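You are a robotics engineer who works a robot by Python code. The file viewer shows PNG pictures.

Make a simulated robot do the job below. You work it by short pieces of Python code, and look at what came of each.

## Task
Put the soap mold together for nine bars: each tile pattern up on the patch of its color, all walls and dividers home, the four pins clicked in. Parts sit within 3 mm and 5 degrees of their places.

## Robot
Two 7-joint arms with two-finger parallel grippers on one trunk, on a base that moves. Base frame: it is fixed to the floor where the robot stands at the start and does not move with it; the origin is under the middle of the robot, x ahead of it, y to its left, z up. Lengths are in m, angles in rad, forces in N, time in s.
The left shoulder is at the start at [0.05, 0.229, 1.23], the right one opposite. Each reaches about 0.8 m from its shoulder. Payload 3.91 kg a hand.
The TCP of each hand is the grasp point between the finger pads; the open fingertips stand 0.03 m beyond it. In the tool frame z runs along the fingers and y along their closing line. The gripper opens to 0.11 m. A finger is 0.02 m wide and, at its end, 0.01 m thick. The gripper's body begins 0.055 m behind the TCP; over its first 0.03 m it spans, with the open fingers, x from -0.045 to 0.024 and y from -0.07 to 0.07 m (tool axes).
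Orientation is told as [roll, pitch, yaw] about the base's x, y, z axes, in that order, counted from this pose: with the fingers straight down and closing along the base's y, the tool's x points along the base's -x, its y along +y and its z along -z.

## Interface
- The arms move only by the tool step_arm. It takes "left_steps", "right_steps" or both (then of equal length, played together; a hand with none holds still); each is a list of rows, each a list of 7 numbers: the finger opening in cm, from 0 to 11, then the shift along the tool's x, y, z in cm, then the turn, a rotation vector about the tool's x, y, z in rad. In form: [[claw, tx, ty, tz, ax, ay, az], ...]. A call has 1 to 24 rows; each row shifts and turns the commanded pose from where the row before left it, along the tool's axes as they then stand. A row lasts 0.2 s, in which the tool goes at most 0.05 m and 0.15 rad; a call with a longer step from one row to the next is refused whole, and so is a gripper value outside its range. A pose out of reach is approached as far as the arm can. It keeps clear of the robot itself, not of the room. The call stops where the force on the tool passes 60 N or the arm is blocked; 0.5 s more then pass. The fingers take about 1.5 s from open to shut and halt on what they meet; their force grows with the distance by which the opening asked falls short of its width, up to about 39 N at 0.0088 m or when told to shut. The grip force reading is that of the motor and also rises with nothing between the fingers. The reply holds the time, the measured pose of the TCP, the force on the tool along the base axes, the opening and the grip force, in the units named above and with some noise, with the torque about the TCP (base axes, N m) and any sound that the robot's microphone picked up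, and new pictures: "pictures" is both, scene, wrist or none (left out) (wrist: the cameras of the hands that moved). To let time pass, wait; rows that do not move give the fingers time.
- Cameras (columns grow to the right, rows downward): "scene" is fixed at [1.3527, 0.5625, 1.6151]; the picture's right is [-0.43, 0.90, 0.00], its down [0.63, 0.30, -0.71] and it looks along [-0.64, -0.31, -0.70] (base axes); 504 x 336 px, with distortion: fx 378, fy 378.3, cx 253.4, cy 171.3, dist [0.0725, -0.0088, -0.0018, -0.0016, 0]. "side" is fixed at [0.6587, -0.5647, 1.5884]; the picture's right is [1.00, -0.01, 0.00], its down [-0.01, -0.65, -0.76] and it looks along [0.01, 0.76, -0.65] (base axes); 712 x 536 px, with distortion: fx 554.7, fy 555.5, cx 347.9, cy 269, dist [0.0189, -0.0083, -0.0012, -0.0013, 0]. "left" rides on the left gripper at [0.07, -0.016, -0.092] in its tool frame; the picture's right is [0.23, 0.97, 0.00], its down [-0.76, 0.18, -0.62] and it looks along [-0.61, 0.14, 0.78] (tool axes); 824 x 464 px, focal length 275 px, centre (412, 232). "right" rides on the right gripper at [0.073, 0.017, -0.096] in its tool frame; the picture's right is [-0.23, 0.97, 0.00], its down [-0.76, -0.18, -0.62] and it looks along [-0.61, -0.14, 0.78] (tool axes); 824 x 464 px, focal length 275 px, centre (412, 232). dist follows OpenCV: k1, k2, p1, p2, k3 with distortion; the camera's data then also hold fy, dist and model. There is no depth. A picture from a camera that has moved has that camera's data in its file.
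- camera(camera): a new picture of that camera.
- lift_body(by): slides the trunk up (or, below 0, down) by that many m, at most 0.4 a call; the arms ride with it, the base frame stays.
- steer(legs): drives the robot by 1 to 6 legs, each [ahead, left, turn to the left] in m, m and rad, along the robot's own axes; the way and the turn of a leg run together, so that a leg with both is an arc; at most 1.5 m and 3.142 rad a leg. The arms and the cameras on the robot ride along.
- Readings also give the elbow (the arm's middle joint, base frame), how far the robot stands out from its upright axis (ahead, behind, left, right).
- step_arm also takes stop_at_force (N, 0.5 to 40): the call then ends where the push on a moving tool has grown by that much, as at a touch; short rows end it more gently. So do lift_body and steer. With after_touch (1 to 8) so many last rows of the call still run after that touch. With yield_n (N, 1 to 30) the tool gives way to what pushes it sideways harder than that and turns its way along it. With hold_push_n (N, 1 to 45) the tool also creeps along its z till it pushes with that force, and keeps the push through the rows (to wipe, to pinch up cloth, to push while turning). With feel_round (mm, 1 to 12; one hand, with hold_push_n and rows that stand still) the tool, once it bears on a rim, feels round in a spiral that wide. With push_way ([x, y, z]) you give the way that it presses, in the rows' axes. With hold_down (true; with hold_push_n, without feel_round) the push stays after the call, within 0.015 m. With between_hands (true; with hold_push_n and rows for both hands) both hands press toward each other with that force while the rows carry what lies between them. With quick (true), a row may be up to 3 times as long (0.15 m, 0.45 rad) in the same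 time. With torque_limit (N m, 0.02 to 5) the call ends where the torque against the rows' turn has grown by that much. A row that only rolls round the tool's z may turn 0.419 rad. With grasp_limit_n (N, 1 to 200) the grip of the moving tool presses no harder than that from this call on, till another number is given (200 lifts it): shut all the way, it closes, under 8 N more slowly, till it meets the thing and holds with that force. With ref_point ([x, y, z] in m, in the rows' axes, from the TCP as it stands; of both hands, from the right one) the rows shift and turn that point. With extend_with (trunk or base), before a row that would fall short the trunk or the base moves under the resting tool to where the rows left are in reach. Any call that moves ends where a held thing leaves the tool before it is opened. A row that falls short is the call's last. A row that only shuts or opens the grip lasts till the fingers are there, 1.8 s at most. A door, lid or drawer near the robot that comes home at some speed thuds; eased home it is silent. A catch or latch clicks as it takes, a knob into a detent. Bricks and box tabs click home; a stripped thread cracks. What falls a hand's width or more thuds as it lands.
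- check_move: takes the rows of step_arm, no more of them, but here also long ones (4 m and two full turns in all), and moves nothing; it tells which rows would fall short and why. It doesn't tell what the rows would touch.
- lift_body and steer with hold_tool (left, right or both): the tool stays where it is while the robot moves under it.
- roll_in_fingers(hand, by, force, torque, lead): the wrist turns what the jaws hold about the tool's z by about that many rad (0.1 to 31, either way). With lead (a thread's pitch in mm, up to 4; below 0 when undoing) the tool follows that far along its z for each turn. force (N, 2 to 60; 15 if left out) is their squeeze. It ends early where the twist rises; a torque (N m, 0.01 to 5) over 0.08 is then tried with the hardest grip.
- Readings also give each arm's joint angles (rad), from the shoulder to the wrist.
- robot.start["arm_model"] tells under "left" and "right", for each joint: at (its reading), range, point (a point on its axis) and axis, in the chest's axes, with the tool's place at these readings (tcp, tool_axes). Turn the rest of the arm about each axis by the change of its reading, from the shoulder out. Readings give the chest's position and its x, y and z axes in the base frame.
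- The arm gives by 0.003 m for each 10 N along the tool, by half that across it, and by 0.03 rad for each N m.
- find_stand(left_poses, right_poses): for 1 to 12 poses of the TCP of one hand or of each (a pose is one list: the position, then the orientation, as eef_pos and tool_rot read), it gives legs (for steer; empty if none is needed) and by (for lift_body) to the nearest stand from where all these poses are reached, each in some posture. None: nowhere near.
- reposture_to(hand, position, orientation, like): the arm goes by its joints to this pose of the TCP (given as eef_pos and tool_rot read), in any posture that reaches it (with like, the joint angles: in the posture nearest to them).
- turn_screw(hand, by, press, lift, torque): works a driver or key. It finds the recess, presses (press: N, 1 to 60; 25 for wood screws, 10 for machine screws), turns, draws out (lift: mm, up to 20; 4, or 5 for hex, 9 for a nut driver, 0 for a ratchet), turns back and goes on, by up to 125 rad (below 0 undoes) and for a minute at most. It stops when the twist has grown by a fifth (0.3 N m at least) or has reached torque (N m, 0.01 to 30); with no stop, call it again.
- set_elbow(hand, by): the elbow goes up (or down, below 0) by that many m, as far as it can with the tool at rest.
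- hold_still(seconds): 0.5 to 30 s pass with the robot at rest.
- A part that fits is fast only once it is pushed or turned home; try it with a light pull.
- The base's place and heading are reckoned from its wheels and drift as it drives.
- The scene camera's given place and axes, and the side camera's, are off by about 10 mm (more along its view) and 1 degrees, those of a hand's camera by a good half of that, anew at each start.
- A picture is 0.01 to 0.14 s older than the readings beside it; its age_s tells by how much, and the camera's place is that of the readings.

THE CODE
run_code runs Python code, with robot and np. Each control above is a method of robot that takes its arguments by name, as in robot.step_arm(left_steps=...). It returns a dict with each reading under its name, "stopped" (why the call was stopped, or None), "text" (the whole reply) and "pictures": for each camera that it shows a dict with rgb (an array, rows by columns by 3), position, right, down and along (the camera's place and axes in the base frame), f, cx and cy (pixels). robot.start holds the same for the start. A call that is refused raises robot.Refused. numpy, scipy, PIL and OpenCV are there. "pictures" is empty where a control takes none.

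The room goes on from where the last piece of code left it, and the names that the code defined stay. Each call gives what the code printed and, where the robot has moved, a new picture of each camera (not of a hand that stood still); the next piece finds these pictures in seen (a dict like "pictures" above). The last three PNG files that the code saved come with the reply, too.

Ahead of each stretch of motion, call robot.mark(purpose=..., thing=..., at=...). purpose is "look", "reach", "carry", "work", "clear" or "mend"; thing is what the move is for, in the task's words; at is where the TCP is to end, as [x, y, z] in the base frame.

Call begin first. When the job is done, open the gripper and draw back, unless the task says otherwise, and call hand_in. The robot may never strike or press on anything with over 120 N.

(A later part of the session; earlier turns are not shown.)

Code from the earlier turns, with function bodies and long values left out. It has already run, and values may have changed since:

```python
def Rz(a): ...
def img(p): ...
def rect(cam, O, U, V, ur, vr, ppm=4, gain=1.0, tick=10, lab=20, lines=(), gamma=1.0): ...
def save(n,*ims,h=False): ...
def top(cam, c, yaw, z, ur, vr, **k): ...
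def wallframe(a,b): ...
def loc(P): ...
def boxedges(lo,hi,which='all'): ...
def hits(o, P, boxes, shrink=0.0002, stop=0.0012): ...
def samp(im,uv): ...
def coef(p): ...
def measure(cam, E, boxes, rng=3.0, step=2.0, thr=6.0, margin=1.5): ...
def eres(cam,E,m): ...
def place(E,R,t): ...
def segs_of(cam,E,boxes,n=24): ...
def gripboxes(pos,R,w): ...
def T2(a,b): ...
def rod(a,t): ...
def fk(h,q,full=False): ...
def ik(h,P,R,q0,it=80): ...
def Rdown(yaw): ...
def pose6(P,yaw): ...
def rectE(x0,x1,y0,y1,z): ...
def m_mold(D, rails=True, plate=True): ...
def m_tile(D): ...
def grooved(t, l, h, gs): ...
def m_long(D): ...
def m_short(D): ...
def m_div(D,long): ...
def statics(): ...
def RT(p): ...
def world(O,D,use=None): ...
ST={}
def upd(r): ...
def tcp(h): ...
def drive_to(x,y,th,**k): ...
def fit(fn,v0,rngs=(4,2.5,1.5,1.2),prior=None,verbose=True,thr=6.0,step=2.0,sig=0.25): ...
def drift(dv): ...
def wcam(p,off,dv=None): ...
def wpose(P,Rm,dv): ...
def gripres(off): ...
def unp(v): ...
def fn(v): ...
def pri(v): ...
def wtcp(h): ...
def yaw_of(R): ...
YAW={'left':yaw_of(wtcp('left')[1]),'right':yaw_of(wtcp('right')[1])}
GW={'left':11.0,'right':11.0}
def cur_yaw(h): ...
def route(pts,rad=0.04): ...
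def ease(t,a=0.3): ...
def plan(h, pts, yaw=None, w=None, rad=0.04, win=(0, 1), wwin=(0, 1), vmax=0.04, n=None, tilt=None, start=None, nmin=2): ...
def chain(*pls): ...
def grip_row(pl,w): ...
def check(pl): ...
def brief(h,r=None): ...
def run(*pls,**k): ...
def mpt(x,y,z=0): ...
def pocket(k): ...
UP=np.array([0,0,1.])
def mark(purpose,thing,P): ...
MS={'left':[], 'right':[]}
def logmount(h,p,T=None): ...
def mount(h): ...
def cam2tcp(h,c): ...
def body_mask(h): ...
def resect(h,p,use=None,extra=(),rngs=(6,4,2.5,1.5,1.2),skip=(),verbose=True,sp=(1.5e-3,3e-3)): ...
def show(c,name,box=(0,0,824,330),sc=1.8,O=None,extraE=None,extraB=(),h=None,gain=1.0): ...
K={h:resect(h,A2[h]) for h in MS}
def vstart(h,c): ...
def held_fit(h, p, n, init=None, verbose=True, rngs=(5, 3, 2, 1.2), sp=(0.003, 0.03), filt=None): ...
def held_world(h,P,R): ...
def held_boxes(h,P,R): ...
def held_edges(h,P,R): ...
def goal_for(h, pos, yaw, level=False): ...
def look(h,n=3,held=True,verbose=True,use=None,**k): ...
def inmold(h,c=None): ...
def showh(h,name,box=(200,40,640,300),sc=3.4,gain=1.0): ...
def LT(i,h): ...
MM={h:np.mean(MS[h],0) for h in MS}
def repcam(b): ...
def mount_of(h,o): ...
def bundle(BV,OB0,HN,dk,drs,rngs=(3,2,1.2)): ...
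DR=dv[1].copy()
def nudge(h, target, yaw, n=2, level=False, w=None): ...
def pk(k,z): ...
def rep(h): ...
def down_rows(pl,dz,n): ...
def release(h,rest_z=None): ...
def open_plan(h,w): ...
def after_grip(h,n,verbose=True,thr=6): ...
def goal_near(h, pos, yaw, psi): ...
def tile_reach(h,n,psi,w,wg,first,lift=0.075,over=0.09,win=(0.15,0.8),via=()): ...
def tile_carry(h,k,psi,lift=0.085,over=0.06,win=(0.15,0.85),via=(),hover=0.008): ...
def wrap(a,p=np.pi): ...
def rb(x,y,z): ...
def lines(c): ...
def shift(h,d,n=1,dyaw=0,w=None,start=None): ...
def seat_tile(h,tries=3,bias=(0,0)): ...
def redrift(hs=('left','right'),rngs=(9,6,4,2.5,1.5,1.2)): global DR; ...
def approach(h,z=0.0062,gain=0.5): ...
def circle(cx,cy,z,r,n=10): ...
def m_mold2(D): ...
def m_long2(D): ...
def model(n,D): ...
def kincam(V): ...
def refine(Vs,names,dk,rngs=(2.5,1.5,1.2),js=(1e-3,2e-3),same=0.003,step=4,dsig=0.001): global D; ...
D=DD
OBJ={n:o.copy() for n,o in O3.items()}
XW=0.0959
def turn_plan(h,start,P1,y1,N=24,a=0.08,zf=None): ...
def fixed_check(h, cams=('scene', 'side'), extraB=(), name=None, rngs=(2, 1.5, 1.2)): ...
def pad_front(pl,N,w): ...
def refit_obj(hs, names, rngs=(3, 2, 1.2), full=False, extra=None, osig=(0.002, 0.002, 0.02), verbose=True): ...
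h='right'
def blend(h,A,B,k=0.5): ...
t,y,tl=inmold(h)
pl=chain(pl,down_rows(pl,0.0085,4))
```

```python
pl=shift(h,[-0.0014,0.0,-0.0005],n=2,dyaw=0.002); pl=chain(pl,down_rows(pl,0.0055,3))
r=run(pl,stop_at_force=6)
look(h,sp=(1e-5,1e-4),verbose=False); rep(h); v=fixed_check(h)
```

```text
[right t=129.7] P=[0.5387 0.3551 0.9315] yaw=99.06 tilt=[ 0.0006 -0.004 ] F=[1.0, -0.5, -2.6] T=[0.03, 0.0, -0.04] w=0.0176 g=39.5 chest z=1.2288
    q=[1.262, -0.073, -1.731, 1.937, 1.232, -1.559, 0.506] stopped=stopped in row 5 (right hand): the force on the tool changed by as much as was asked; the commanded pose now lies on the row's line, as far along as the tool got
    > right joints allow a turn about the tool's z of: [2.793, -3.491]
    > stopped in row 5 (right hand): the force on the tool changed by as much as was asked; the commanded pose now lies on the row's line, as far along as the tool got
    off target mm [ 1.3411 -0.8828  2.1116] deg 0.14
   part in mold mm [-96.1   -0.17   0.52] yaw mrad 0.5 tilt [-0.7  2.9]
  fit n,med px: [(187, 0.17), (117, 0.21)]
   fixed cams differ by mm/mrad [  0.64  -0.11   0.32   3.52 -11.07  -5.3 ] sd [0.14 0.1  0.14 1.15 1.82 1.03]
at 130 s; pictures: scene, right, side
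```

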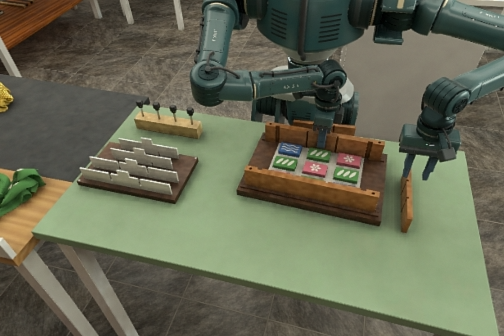

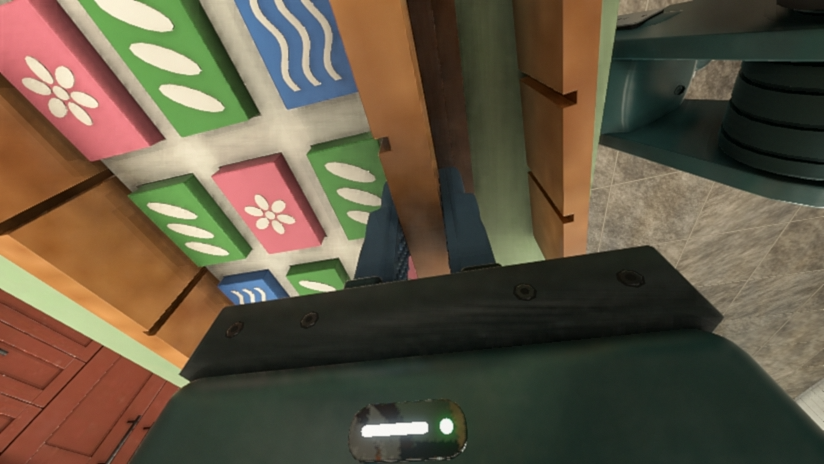

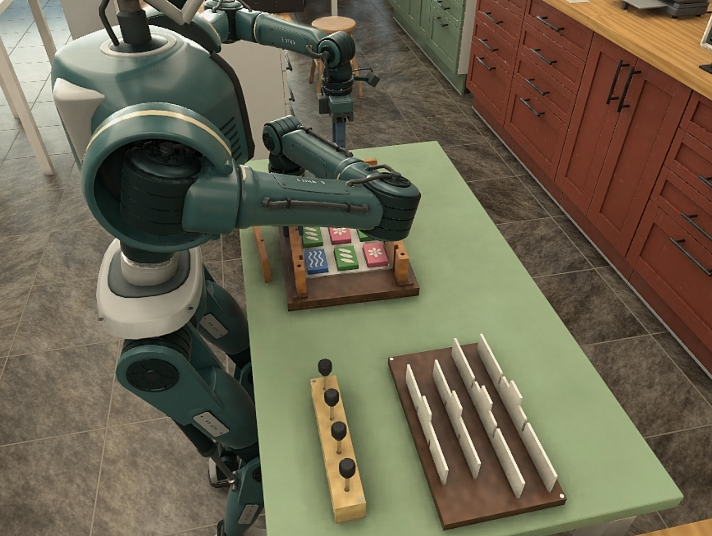

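```python
Rm,tm=RT(OBJ['M'])
x0,y0,t0=ST['robot x, y, heading']; Pr,Rr=wpose(np.array([x0,y0,0]),Rz(t0),DR); print((Pr-tm)@Rm,np.degrees(t0+DR[2]-OBJ['M'][3]))
P3_=mpt(-0.42,-0.025); P3_[2]=0; H3=OBJ['M'][3]+np.radians(17); dH=H3-(t0+DR[2])
def before_drive(P): return Rz(-dH)@(np.array(P)-P3_)+Pr
h='right'; op=open_plan(h,3.2); release(h); P=op['end'][0]
W=before_drive(OBJ['S1'][:3]+UP*0.15); print((W-tm)@Rm)
pr=chain(op,plan(h,[P+UP*0.075,W],yaw=OBJ['S1'][3]+np.pi/2-dH,start=op['end'],win=(0.35,1),rad=0.025))
h='left'; look(h,verbose=False); G=OBJ['S2'][:3]+UP*0.054
pl=plan(h,[G+UP*0.05,G],yaw=OBJ['S2'][3]-np.pi/2,start=vstart(h,K[h]),n=6,win=(0,0.5)); pl=chain(pl,grip_row(pl,0.0))
pl=pad_front(pl,len(pr['rows']),GW['left'])
c1=check(pr); print(len(pr['rows']),c1); assert c1.startswith('every')
mark('reach','short wall',G)
r=run(pl,pr); after_grip(h,'S2'); showh(h,'a.png',box=(0,0,824,330),sc=1.8);
```

```text
[-0.3195 -0.097  -0.8817] 2.5557733567756826
[-0.0694 -0.1433  0.1287]
9 every row is in reach
[left t=132.3] P=[0.6309 0.6087 0.9129] yaw=191.43 tilt=[-0.0014  0.0018] F=[-0.2, 0.1, 0.0] T=[0.01, -0.01, -0.01] w=0.0115 g=38.8 chest z=1.2288
    q=[1.08, 1.257, -1.442, 2.042, -1.862, 1.342, 0.81] stopped=None
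    > left joints allow a turn about the tool's z of: [3.84, -2.094]
    > right joints allow a turn about the tool's z of: [2.443, -3.491]
    off target mm [-0.5218 -1.9844 -1.4167] deg 0.28
[right t=132.3] P=[0.5847 0.2173 1.0114] yaw=90.23 tilt=[-0.003  0.003] F=[0.8, -0.1, 0.4] T=[0.01, 0.01, -0.01] w=0.0318 g=0.0 chest z=1.2288
    q=[1.361, 0.429, -1.515, 2.386, 1.417, -1.688, 0.567] stopped=None
    > left joints allow a turn about the tool's z of: [3.84, -2.094]
    > right joints allow a turn about the tool's z of: [2.443, -3.491]
    off target mm [-1.6242 -0.4522  1.0833] deg -0.01
  fit n,med px: [(1959, 0.24)]
   gripped S2 in tool mm [ 0.05  0.56 52.93] rot [   4.4    1.3 1570.6] moved [ 0.3 -0.8  2. ] seen-read [0.9 1.6 0.3]
at 132 s; pictures: scene, right, left, side, a.png
```

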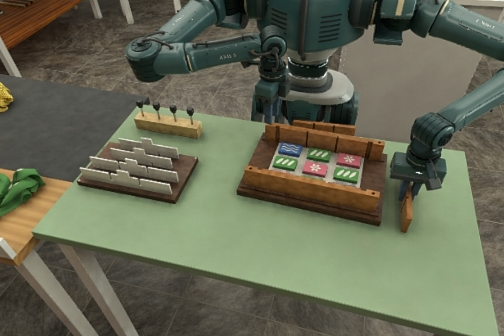

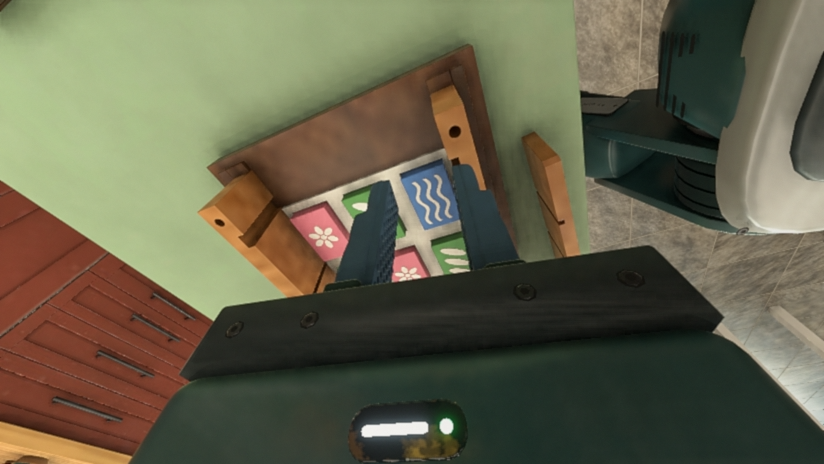

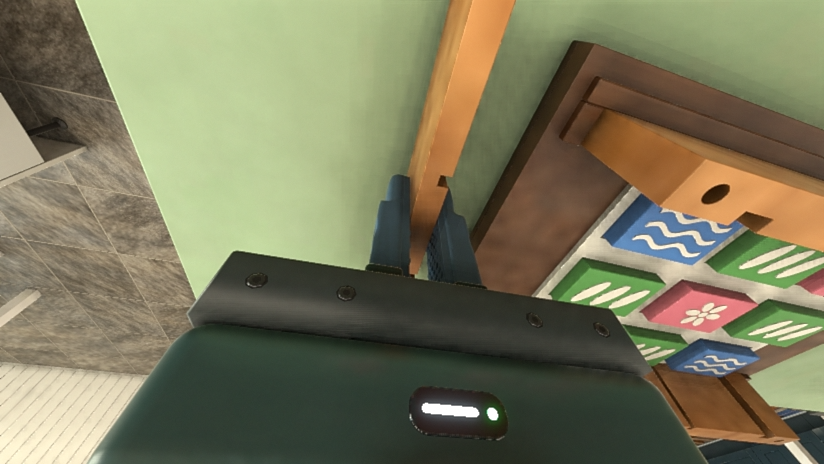

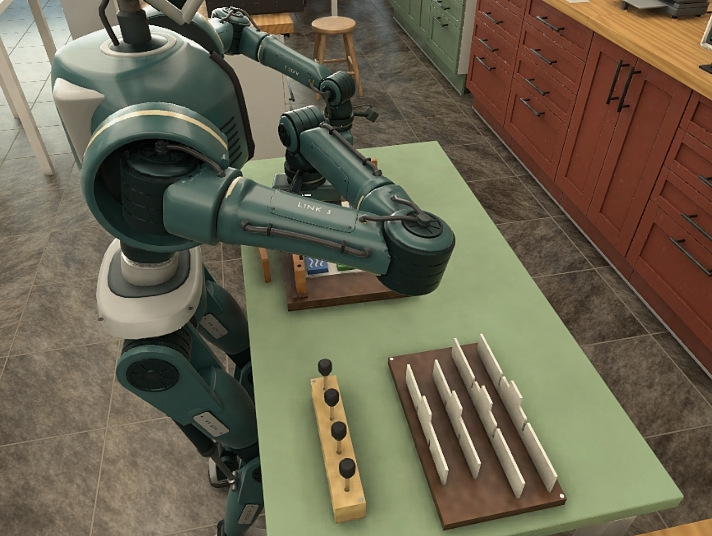

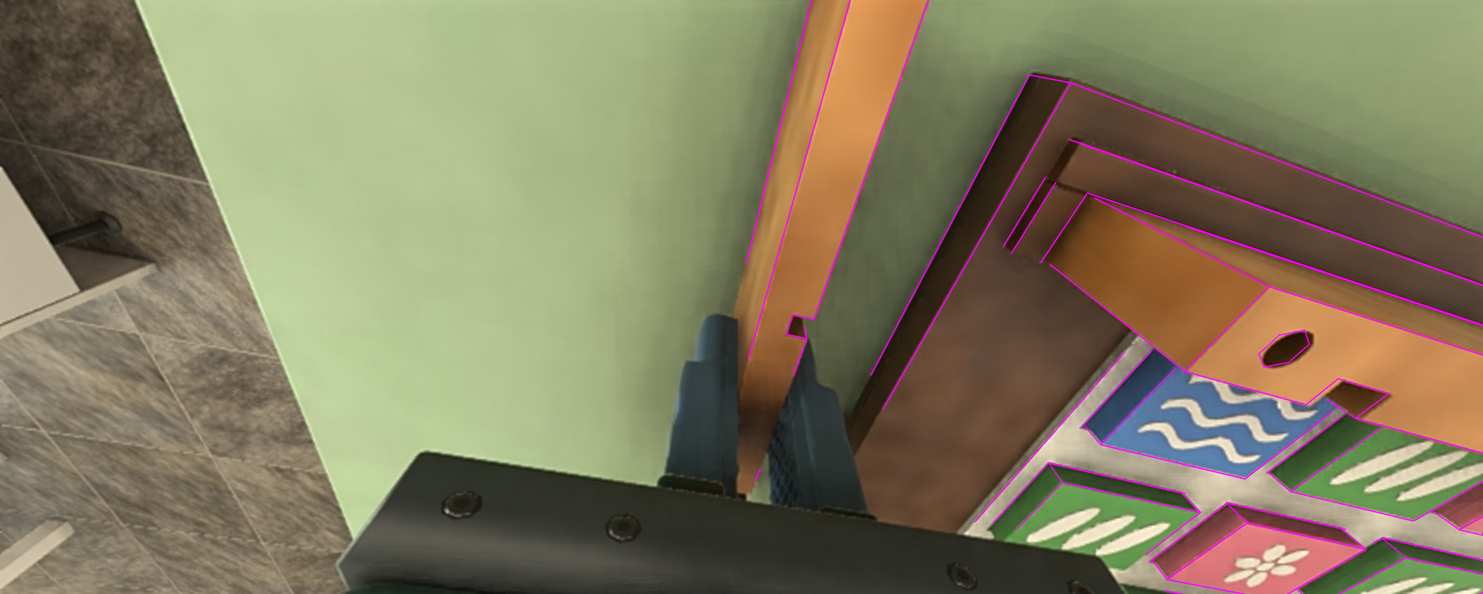

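```python
look('right',verbose=False); OBJ.update(refit_obj(['left','right'],['WA','WB']))
def wall_pt(n,y,x=0,z=0):
    # point on wall n at mold-frame y, x toward the mold's middle from its centre plane (mold frame)
    R,t=RT(OBJ[n]); Rm,tm=RT(OBJ['M']); s=np.sign((Rm.T@R)[1,1]); return (R@np.array([x,s*y,z])+t-tm)@Rm
def slot_target(n1,n2,y):
    a,b=wall_pt(n1,y,0.006),wall_pt(n2,y,0.006); d=b-a; return (a+b)/2,np.arctan2(d[1],d[0])
c_,a_=slot_target('WA','WB',D['wg']); print(c_*1e3,a_*1e3)
h='left'; s=vstart(h,K[h]); Q,y,a=goal_near(h,mpt(c_[0],c_[1],0),OBJ['M'][3]-np.pi/2+a_,s[2]); print(np.degrees(y),a)
pl=plan(h,[s[0]+UP*0.115,Q+UP*0.10,Q+UP*0.072],yaw=y,start=s,win=(0.3,0.8),rad=[0.03,0.02],vmax=0.025)
print(np.array([(p-tm)@Rm for p in pl['Ps']])[1::2]-[0,0,0.053])
c1=check(pl); print(len(pl['rows']),c1); assert c1.startswith('every')
mark('carry','short wall',Q)
r=run(pl)
SS=(2e-4,3e-4,3e-5,2e-3,1.5e-3,2e-3)
if not r['stopped']: look(h,sp=SS); rep(h); showh(h,'a.png',box=(200,0,824,330),sc=2.3)
```

```text
fit n,med px: [(1750, 0.22), (1132, 0.15)]
   WA in mold mm [-96.74  -0.68   0.  ] yaw mrad 3.2 tilt [0. 0.] sd [0.19 0.08 1.33]
   WB in mold mm [96.21 -0.78  0.  ] yaw mrad -0.3 tilt [0. 0.] sd [0.02 0.03 0.17]
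[ -0.453  129.4565   0.    ] -0.6262182241858786
188.98569822559682 6.283185307179586
[[ 0.0369  0.2374 -0.0186]
 [ 0.0369  0.2374  0.0042]
 [ 0.0369  0.2374  0.0479]
 [ 0.0317  0.2224  0.0895]
 [ 0.0163  0.1782  0.0971]
 [ 0.0021  0.1374  0.0947]
 [-0.0005  0.13    0.0748]]
14 every row is in reach
[left t=135.6] P=[0.6097 0.4987 1.0077] yaw=189.13 tilt=[-0.006 -0.007] F=[-0.3, 1.3, -1.2] T=[-0.03, 0.02, -0.01] w=0.0115 g=38.9 chest z=1.2298
    q=[1.253, 1.082, -1.347, 2.342, -1.723, 1.623, 1.199] stopped=None
    > left joints allow a turn about the tool's z of: [4.189, -1.745]
    off target mm [-1.8754  0.2762  1.1103] deg 0.15
  fit n,med px: [(269, 0.12)]
   held S2 t mm [ 0.12  0.35 52.93] change mm/mrad [-0.2  0.1  0.   0.5  6.3  1. ] sd [0.02 0.11 0.03 1.38 0.36 0.42]
  fit n,med px: [(1805, 0.19)]
   left seen-read TCP mm [-0.17 -0.43  0.72] rot mrad [ 2.5 -3.  -1.2] cam off [-1.7  1.  -0.   0.8 -1.1 -0.2]
   part in mold mm [ -1.93 129.57  73.85] yaw mrad -1569.0 tilt [ -0.6 -13.4]
at 136 s; pictures: scene, left, side, a.png
```

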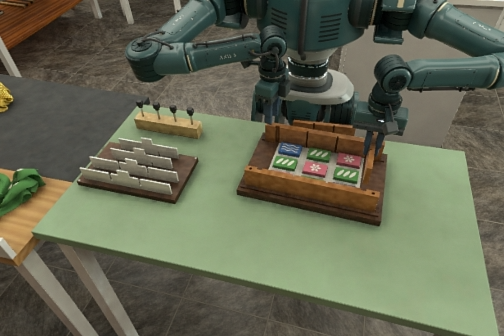

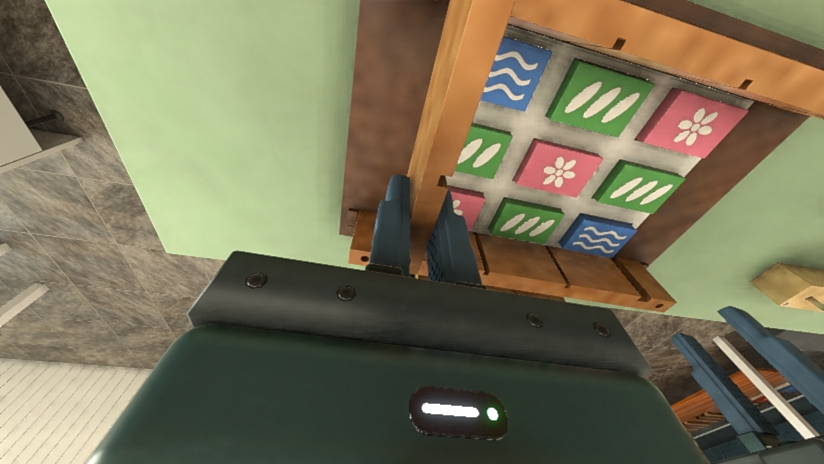

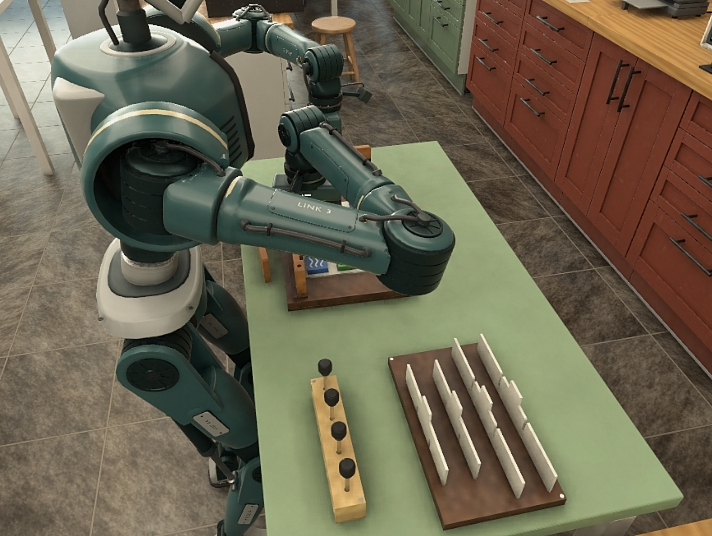

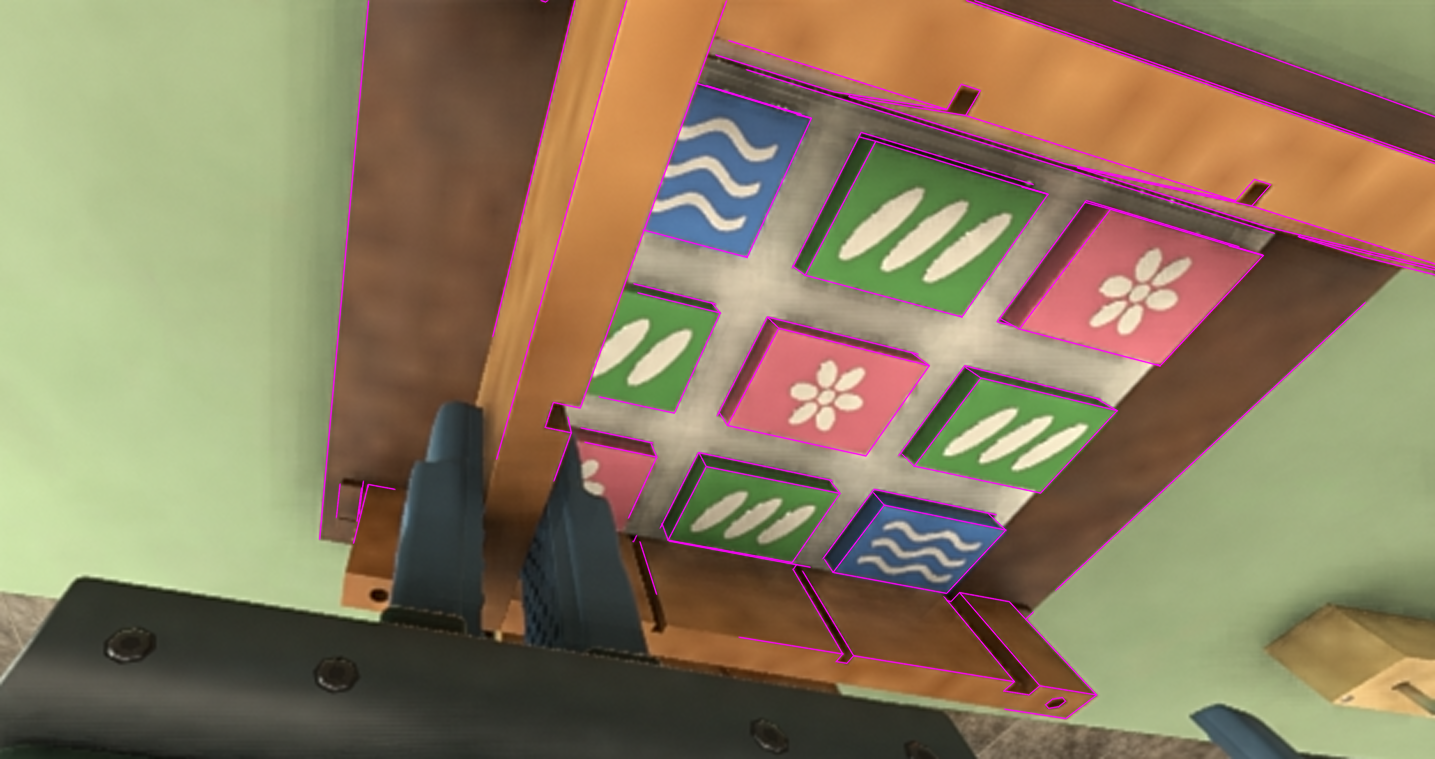

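```python
OBJ.update(refit_obj(['left','right'],['WA','WB'],rngs=(2,1.2)))
K[h]=resect(h,K[h].p,extra=[(R,t,np.array(lo)-0.002,np.array(hi)+0.002) for R,t,lo,hi in held_boxes(h,*cam2tcp(h,K[h]))])
c_,a_=slot_target('WA','WB',D['wg']); print(c_*1e3,a_*1e3)
def ends(h,half):
    Ro,to=held_world(h,*cam2tcp(h,K[h])); Rm,tm=RT(OBJ['M'])
    E=np.array([(to+Ro@np.array([0,s*half,0])-tm)@Rm for s in(-1,1)]); k=np.argmax(np.abs(E[1]-E[0])); return E[np.argsort(E[:,k])]
def slot_err(h,n1,n2,y,half):
    E=ends(h,half); T=np.array([wall_pt(n1,y,0.006),wall_pt(n2,y,0.006)]); d=(E-T)*1e3; k=np.argmax(np.abs(T[1]-T[0]))
    print('   across the grooves mm',d[:,1-k].round(2),' along',d[:,k].mean().round(2),' end heights',(E[:,2]*1e3).round(1)); return d
slot_err(h,'WA','WB',D['wg'],0.09)
r=run(nudge(h,[c_[0],c_[1],0.0635],-np.pi/2+a_,n=3,level=0.6))
look(h,sp=(1e-5,1e-4),verbose=False); rep(h); slot_err(h,'WA','WB',D['wg'],0.09); v=fixed_check(h,cams=('scene',),name='b.png')
```

```text
fit n,med px: [(2230, 0.18), (1127, 0.14)]
   WA in mold mm [-96.61  -0.85   0.  ] yaw mrad 2.1 tilt [0. 0.] sd [0.05 0.05 0.43]
   WB in mold mm [96.09 -0.65  0.  ] yaw mrad 0.2 tilt [0. 0.] sd [0.01 0.04 0.16]
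  fit n,med px: [(1817, 0.18)]
   left seen-read TCP mm [-0.34 -0.48  0.64] rot mrad [ 2.5 -3.8 -1. ] cam off [-1.7  1.2  0.1  1.6 -0.8 -0.2]
[ -0.4067 129.4319   0.    ] 0.9886721801950125
   across the grooves mm [0.02 0.19]  along -1.66  end heights [72.5 75. ]
[left t=136.6] P=[0.6125 0.4983 0.9965] yaw=189.13 tilt=[-0.0079 -0.0013] F=[-0.4, -0.7, -0.7] T=[-0.02, 0.01, 0.01] w=0.0115 g=38.6 chest z=1.2298
    q=[1.23, 1.075, -1.363, 2.323, -1.747, 1.606, 1.189] stopped=None
    > left joints allow a turn about the tool's z of: [4.189, -1.745]
    off target mm [ 1.0397 -0.1234 -1.5809] deg 0.21
   part in mold mm [ -0.33 128.8   62.74] yaw mrad -1569.3 tilt [-3.  -5.2]
   across the grooves mm [-0.68 -0.59]  along 0.07  end heights [62.3 63.2]
  fit n,med px: [(77, 0.26)]
   fixed cams differ by mm/mrad [-2.36 -0.34  0.07 -0.49 -0.26  6.27] sd [1.59 0.2  0.3  2.8  2.98 3.06]
at 137 s; pictures: scene, left, side, b.png
```

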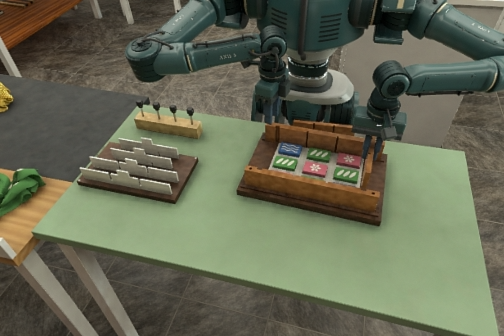

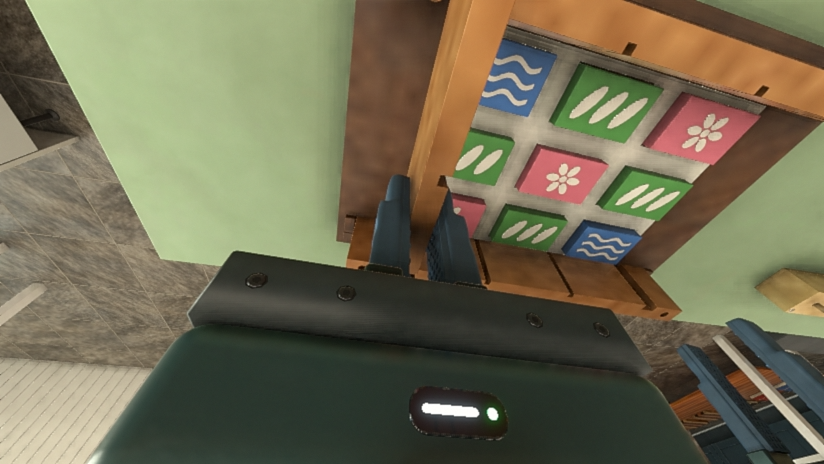

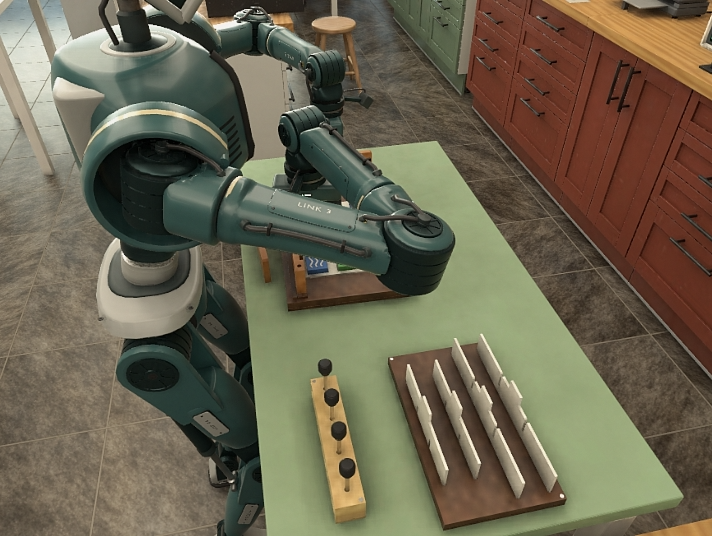

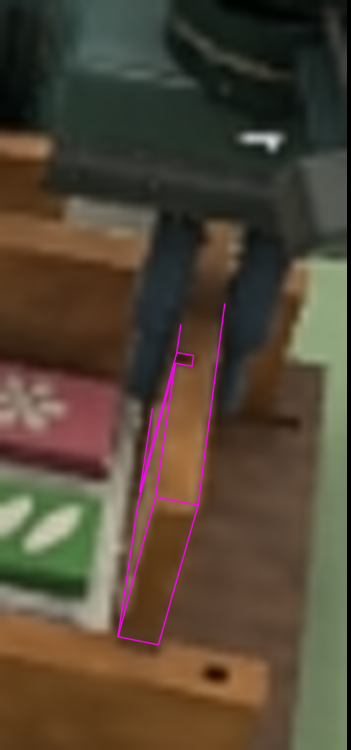

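```python
pl=shift(h,[0,0.0006,-0.0008],n=1); pl=chain(pl,down_rows(pl,0.010,5))
r=run(pl,stop_at_force=3)
look(h,sp=(1e-5,1e-4),verbose=False); rep(h); slot_err(h,'WA','WB',D['wg'],0.09);
```

```text
[left t=138.3] P=[0.6122 0.4991 0.9855] yaw=189.08 tilt=[-0.0079 -0.0013] F=[-0.6, 0.1, -0.5] T=[0.01, -0.02, -0.03] w=0.0115 g=38.6 chest z=1.2298
    q=[1.206, 1.073, -1.379, 2.316, -1.782, 1.585, 1.183] stopped=None
    > left joints allow a turn about the tool's z of: [4.189, -1.745]
    off target mm [ 0.5615  0.5315 -1.0177] deg 0.02
   part in mold mm [ -0.4  129.21  51.6 ] yaw mrad -1569.6 tilt [-2.2 -6.8]
   across the grooves mm [-0.24 -0.2 ]  along 0.01  end heights [51.  52.2]
at 138 s; pictures: scene, left, side
```

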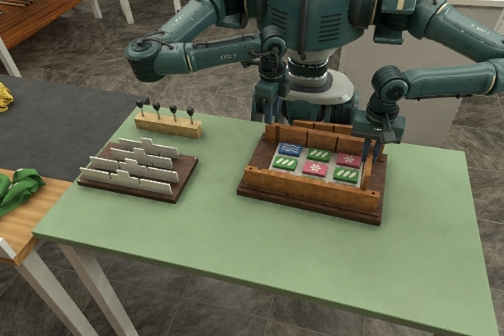

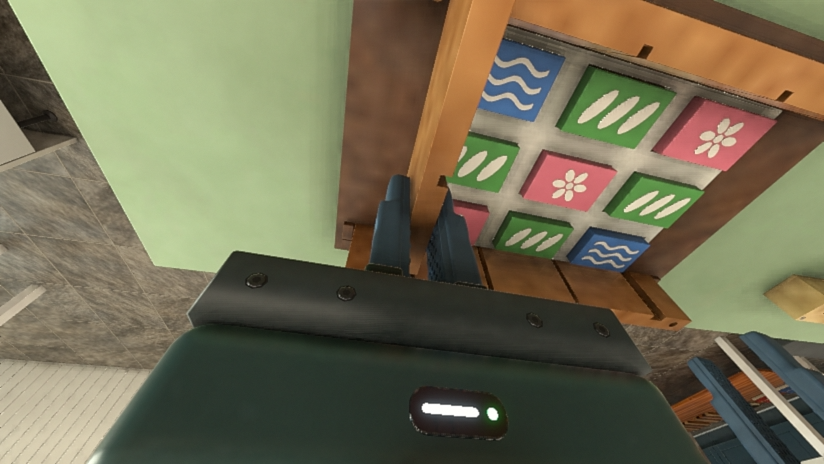

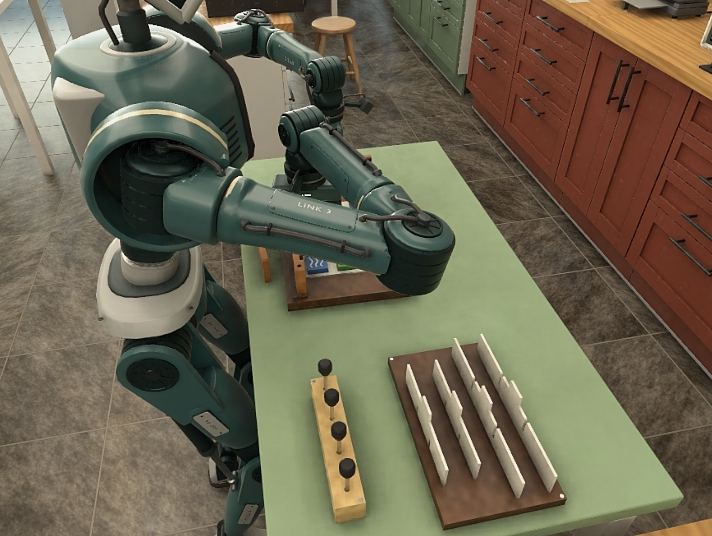

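```python
pl=shift(h,[0.0002,0.0012,-0.044],n=9); pl=chain(pl,down_rows(pl,0.0095,4))
r=run(pl,stop_at_force=7)
look(h,sp=(1e-5,1e-4),verbose=False); rep(h); slot_err(h,'WA','WB',D['wg'],0.09); showh(h,'a.png',box=(200,0,824,330),sc=2.3);
```

```text
[left t=141.7] P=[0.6129 0.4995 0.934 ] yaw=189.13 tilt=[0.0007 0.0021] F=[-0.1, -0.2, 0.2] T=[-0.01, -0.05, -0.01] w=0.0115 g=39.1 chest z=1.2297
    q=[1.098, 1.056, -1.447, 2.262, -1.932, 1.496, 1.166] stopped=stopped in row 13 (left hand): the force on the tool changed by as much as was asked; the commanded pose now lies on the row's line, as far along as the tool got
    > left joints allow a turn about the tool's z of: [4.189, -1.92]
    > stopped in row 13 (left hand): the force on the tool changed by as much as was asked; the commanded pose now lies on the row's line, as far along as the tool got
    off target mm [ 1.3728 -0.0736  1.3306] deg 0.08
   part in mold mm [ -0.2  130.7    0.03] yaw mrad -1570.7 tilt [ 4.1 -2.8]
   across the grooves mm [1.35 1.19]  along 0.2  end heights [-0.2  0.3]
at 142 s; pictures: scene, left, side, a.png
```

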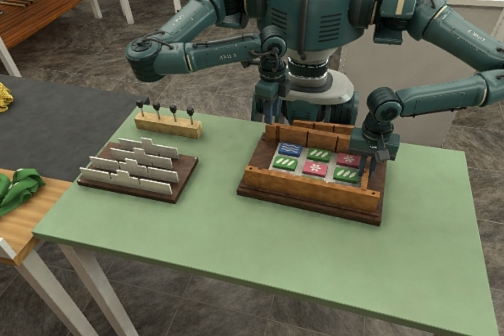

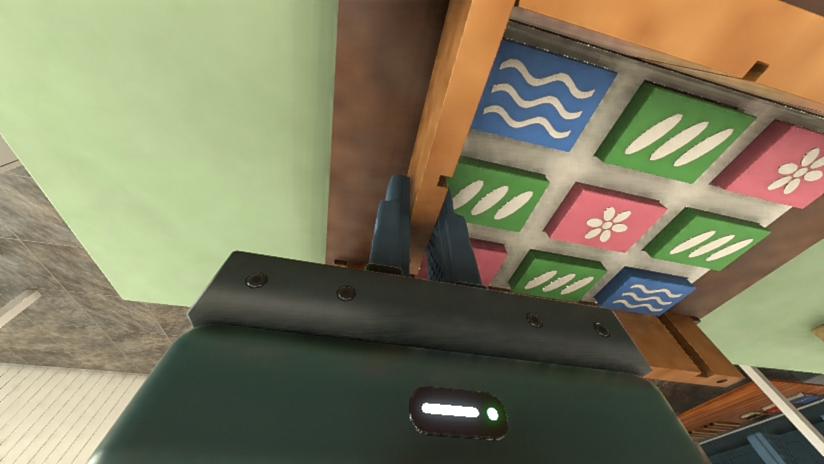

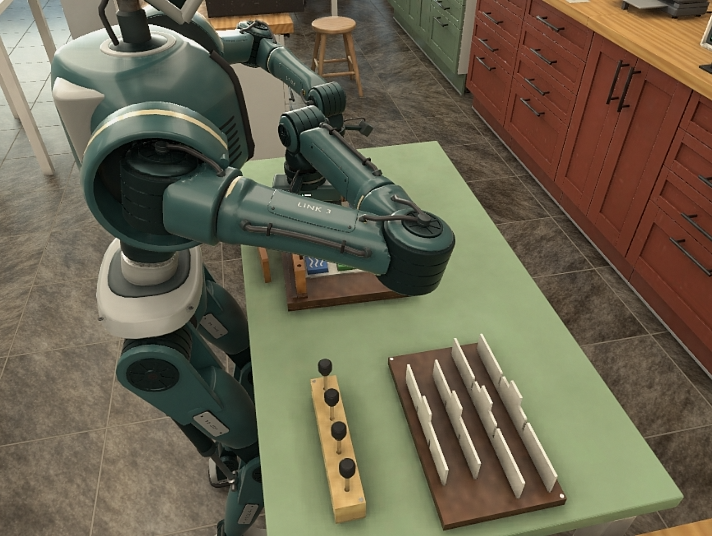

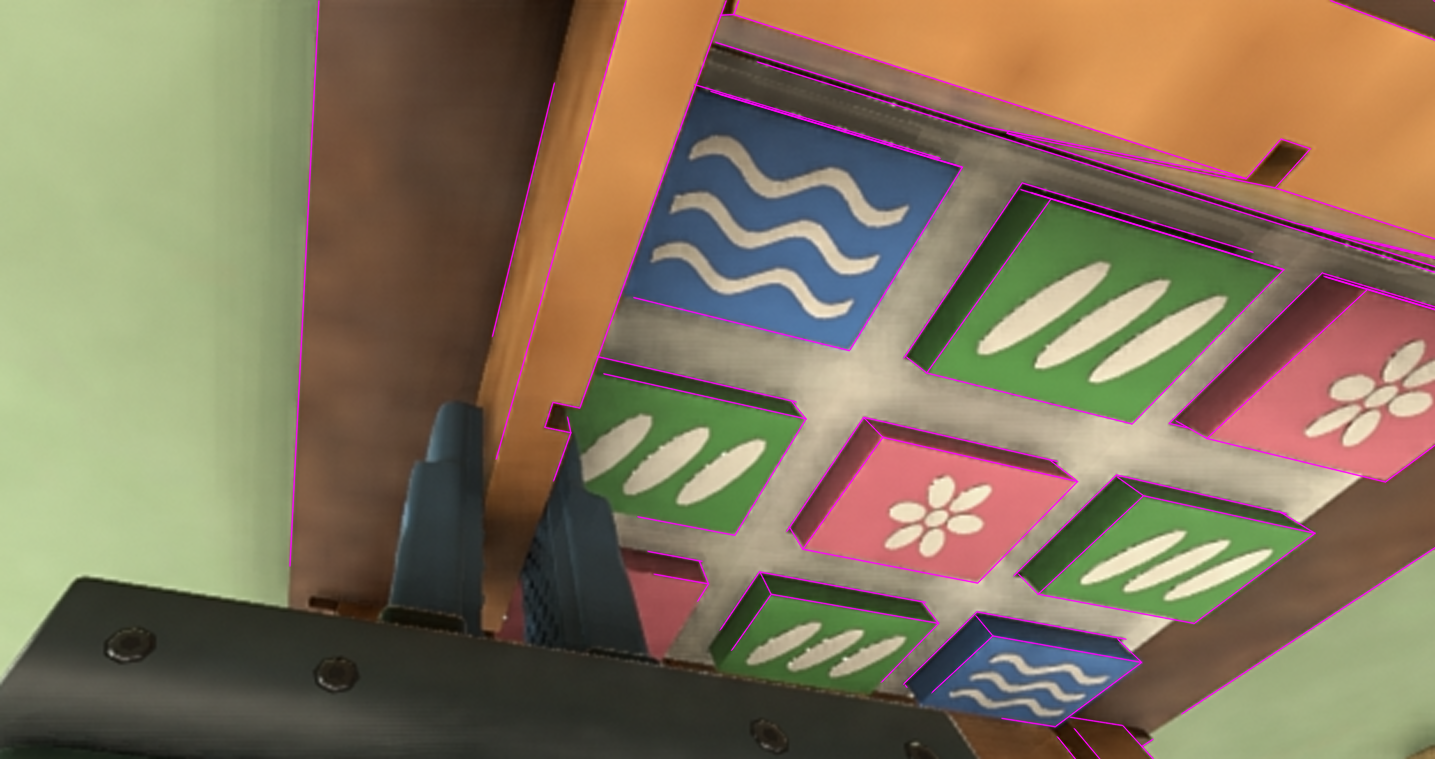

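```python
h='left'; op=open_plan(h,2.6); release(h); P=op['end'][0]
W=before_drive(np.r_[mpt(0.0,0.385)[:2],1.06]); print((W-tm)@Rm)
pl=chain(op,plan(h,[P+UP*0.075,W],start=op['end'],rad=0.03))
c1=check(pl); print(len(pl['rows']),c1); assert c1.startswith('every')
mark('clear','short wall',W)
r=run(pl)
mark('reach','short wall',OBJ['S1'][:3]+UP*0.054)
R_,t_=drift(DR); tg=(P3_-t_)@R_
r=drive_to(tg[0],tg[1],H3-DR[2]); print(r['stopped'],ST['robot x, y, heading'],tg,H3)
for g_ in YAW: YAW[g_]+=dH
redrift()
for g_ in MS: MS[g_].pop(); MM[g_]=np.mean(MS[g_],0); print((cam2tcp(g_,K[g_])[0]-tm)@Rm)
OBJ.update(refit_obj(['left','right'],['WA','WB','S2','S1']))
show(K['left'],'a.png',h='left',sc=1.5); show(K['right'],'b.png',h='right',sc=1.5);
```

```text
[0.1895 0.1952 0.1783]
11 every row is in reach
[left t=144.4] P=[0.7881 0.5959 1.06  ] yaw=189.14 tilt=[-0.0016  0.0038] F=[-0.7, -0.3, 0.1] T=[0.05, 0.0, 0.0] w=0.0262 g=0.1 chest z=1.2306
    q=[1.417, 0.822, -1.281, 1.51, -1.684, 1.742, 0.621] stopped=None
    > left joints allow a turn about the tool's z of: [3.491, -2.269]
    off target mm [-1.0168  3.2989 -0.    ] deg 0.14
leg [-0.0871  0.0883] 0.25209931282855264
None [0.2286, 0.2739, 0.451] [0.2195 0.2754 0.    ] 0.4539405481367851
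  fit n,med px: [(1437, 0.23), (1998, 0.27)]
drift [ 0.0022  0.0038 -0.0012] -> [-0.0012  0.0054 -0.0012] [-0.3  0.4  0.2 -1.3  0.6 -0.1 -0.6 -0.5  0.6  0.5 -2.   0.1]
[0.0008 0.3896 0.1776]
[-0.166  -0.0067  0.1285]
  fit n,med px: [(1761, 0.2), (2406, 0.13)]
   WA in mold mm [-95.66   0.12   0.  ] yaw mrad -0.0 tilt [0. 0.] sd [0.03 0.09 0.27]
   WB in mold mm [96.25  0.03  0.  ] yaw mrad 0.8 tilt [0. 0.] sd [0.02 0.03 0.22]
   S2 in mold mm [  0.02 130.15   0.  ] yaw mrad 0.7 tilt [0. 0.] sd [0.08 0.06 0.78]
   S1 in mold mm [-166.4    -6.97  -21.34] yaw mrad 101.5 tilt [0. 0.] sd [0.04 0.12 0.36]
at 146 s; pictures: scene, right, left, side, a.png, b.png
```

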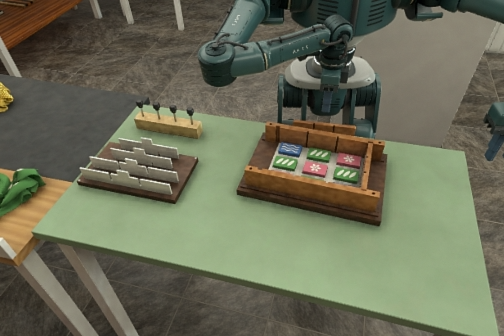

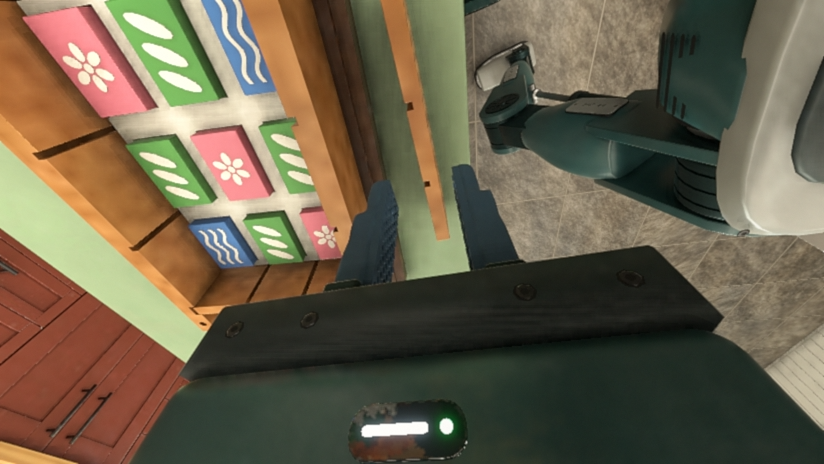

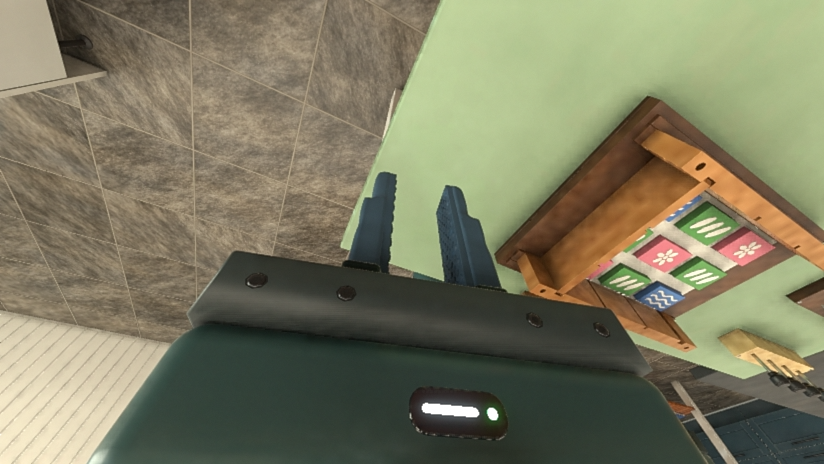

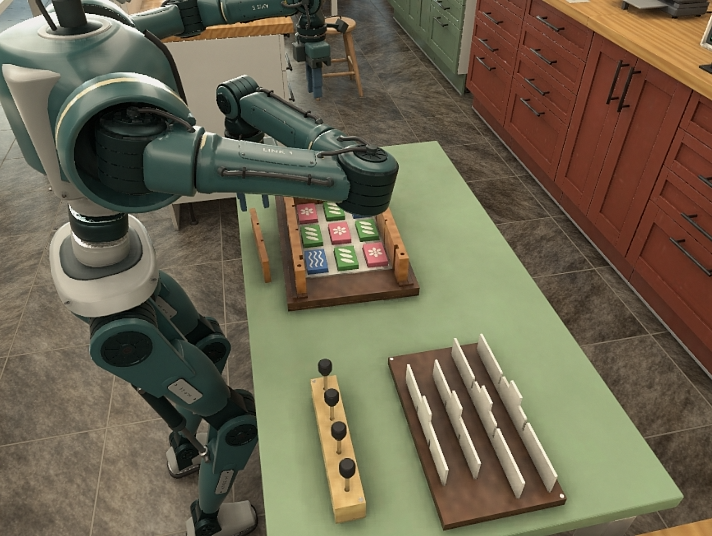

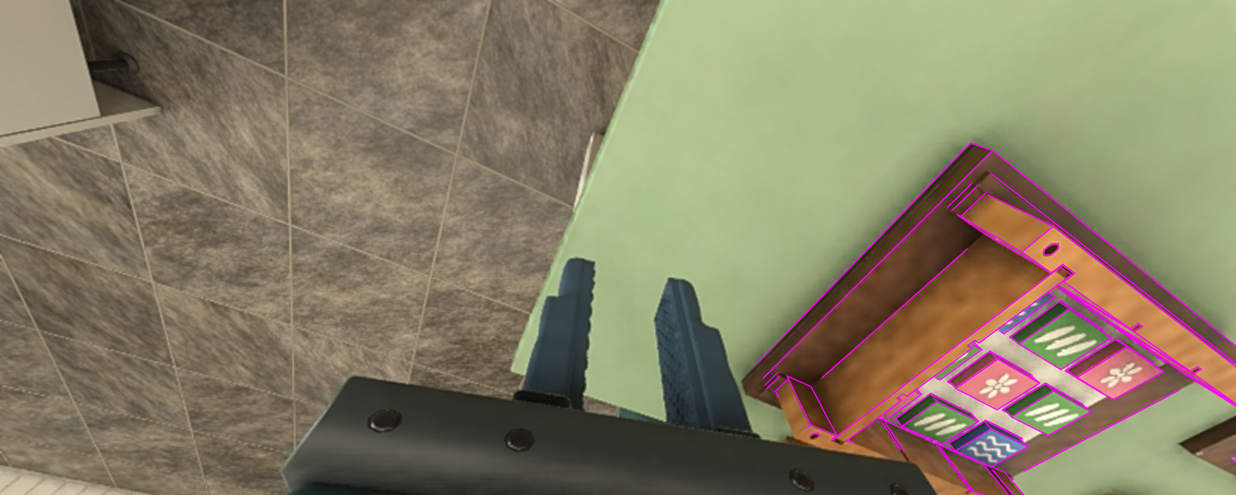

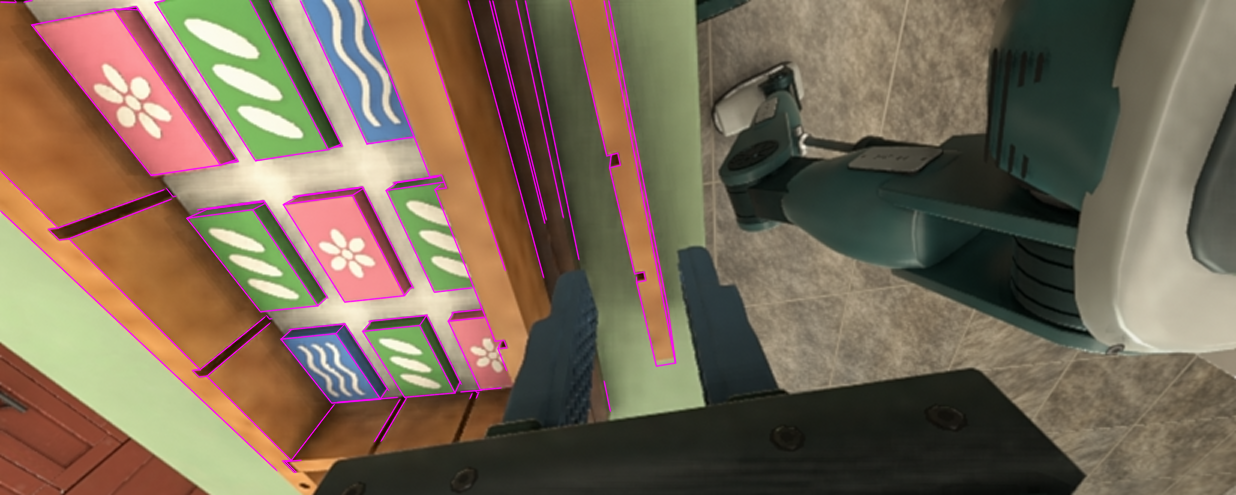

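```python
h='right'; K[h]=resect(h,K[h].p); G=OBJ['S1'][:3]+UP*0.054
pr=plan(h,[G+UP*0.06,G],yaw=OBJ['S1'][3]+np.pi/2,start=vstart(h,K[h]),n=7,win=(0,0.5)); pr=chain(pr,grip_row(pr,0.0))
Q=mpt(0,-0.13,0.054); b=plan(h,[G+UP*0.11,Q+UP*0.095,Q+UP*0.07,Q],yaw=OBJ['M'][3]+np.pi,start=pr['end'],win=(0.25,0.7))
c1=check(chain(pr,b)); print(c1); assert c1.startswith('every')
r=run(pr); after_grip(h,'S1'); showh(h,'a.png',box=(200,0,600,300),sc=2.5)
c_,a_=slot_target('WA','WB',-D['wg']); print(c_*1e3,a_*1e3)
s=vstart(h,K[h]); Q,y,a=goal_near(h,mpt(c_[0],c_[1],0),OBJ['M'][3]+np.pi/2+a_,s[2]+1.47); print(np.degrees(y),a)
pr=plan(h,[s[0]+UP*0.115,Q+UP*0.10,Q+UP*0.072],yaw=y,start=s,win=(0.27,0.97),rad=[0.03,0.02],vmax=0.03)
print(len(pr['rows']),np.array([[*((p-tm)@Rm-[0,0,0.054]),np.degrees(yaw_of(R)-OBJ['M'][3])] for p,R in zip(pr['Ps'],pr['Rs'])])[1::2])
```

```text
fit n,med px: [(1998, 0.13)]
   right seen-read TCP mm [ 0.56 -0.82  0.36] rot mrad [-0.8  4.4 -0.8] cam off [-2.2  0.5  0.2  0.3  1.1  1.4]
every row is in reach
[right t=148.6] P=[0.4681 0.3381 0.9129] yaw=104.78 tilt=[-0.0019 -0.0005] F=[0.0, -0.3, -0.1] T=[0.02, 0.0, -0.03] w=0.0114 g=38.7 chest z=1.231
    q=[1.18, 0.452, -1.74, 2.283, 1.087, -1.553, 0.489] stopped=None
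    > right joints allow a turn about the tool's z of: [2.793, -4.014]
    off target mm [-1.0883  0.9036 -1.4167] deg -0.04
  fit n,med px: [(2014, 0.38)]
   gripped S1 in tool mm [ 1.02  1.15 49.85] rot [   15.8     0.6 -1572.3] moved [ 0.5 -0.9 -5. ] seen-read [ 1.8 -0.2 -2.7]
[   0.3475 -130.0999    0.    ] -0.5093342518904553
189.06960240400016 0.0
24 [[  -0.1656   -0.0064   -0.0241   95.6198]
 [  -0.1656   -0.0064   -0.0134   95.6198]
 [  -0.1656   -0.0064    0.0082   95.6198]
 [  -0.1656   -0.0064    0.0405   95.6198]
 [  -0.1606   -0.0101    0.0778   96.7554]
 [  -0.1321   -0.0313    0.0907  108.0175]
 [  -0.1009   -0.0544    0.092   124.0458]
 [  -0.0698   -0.0776    0.0932  140.0745]
 [  -0.0387   -0.1007    0.0944  156.1038]
 [  -0.0129   -0.1199    0.0937 -188.0303]
 [  -0.001    -0.1287    0.0799 -180.0818]
 [  -0.0007   -0.129     0.0692 -179.9393]]
at 149 s; pictures: scene, right, side, a.png
```

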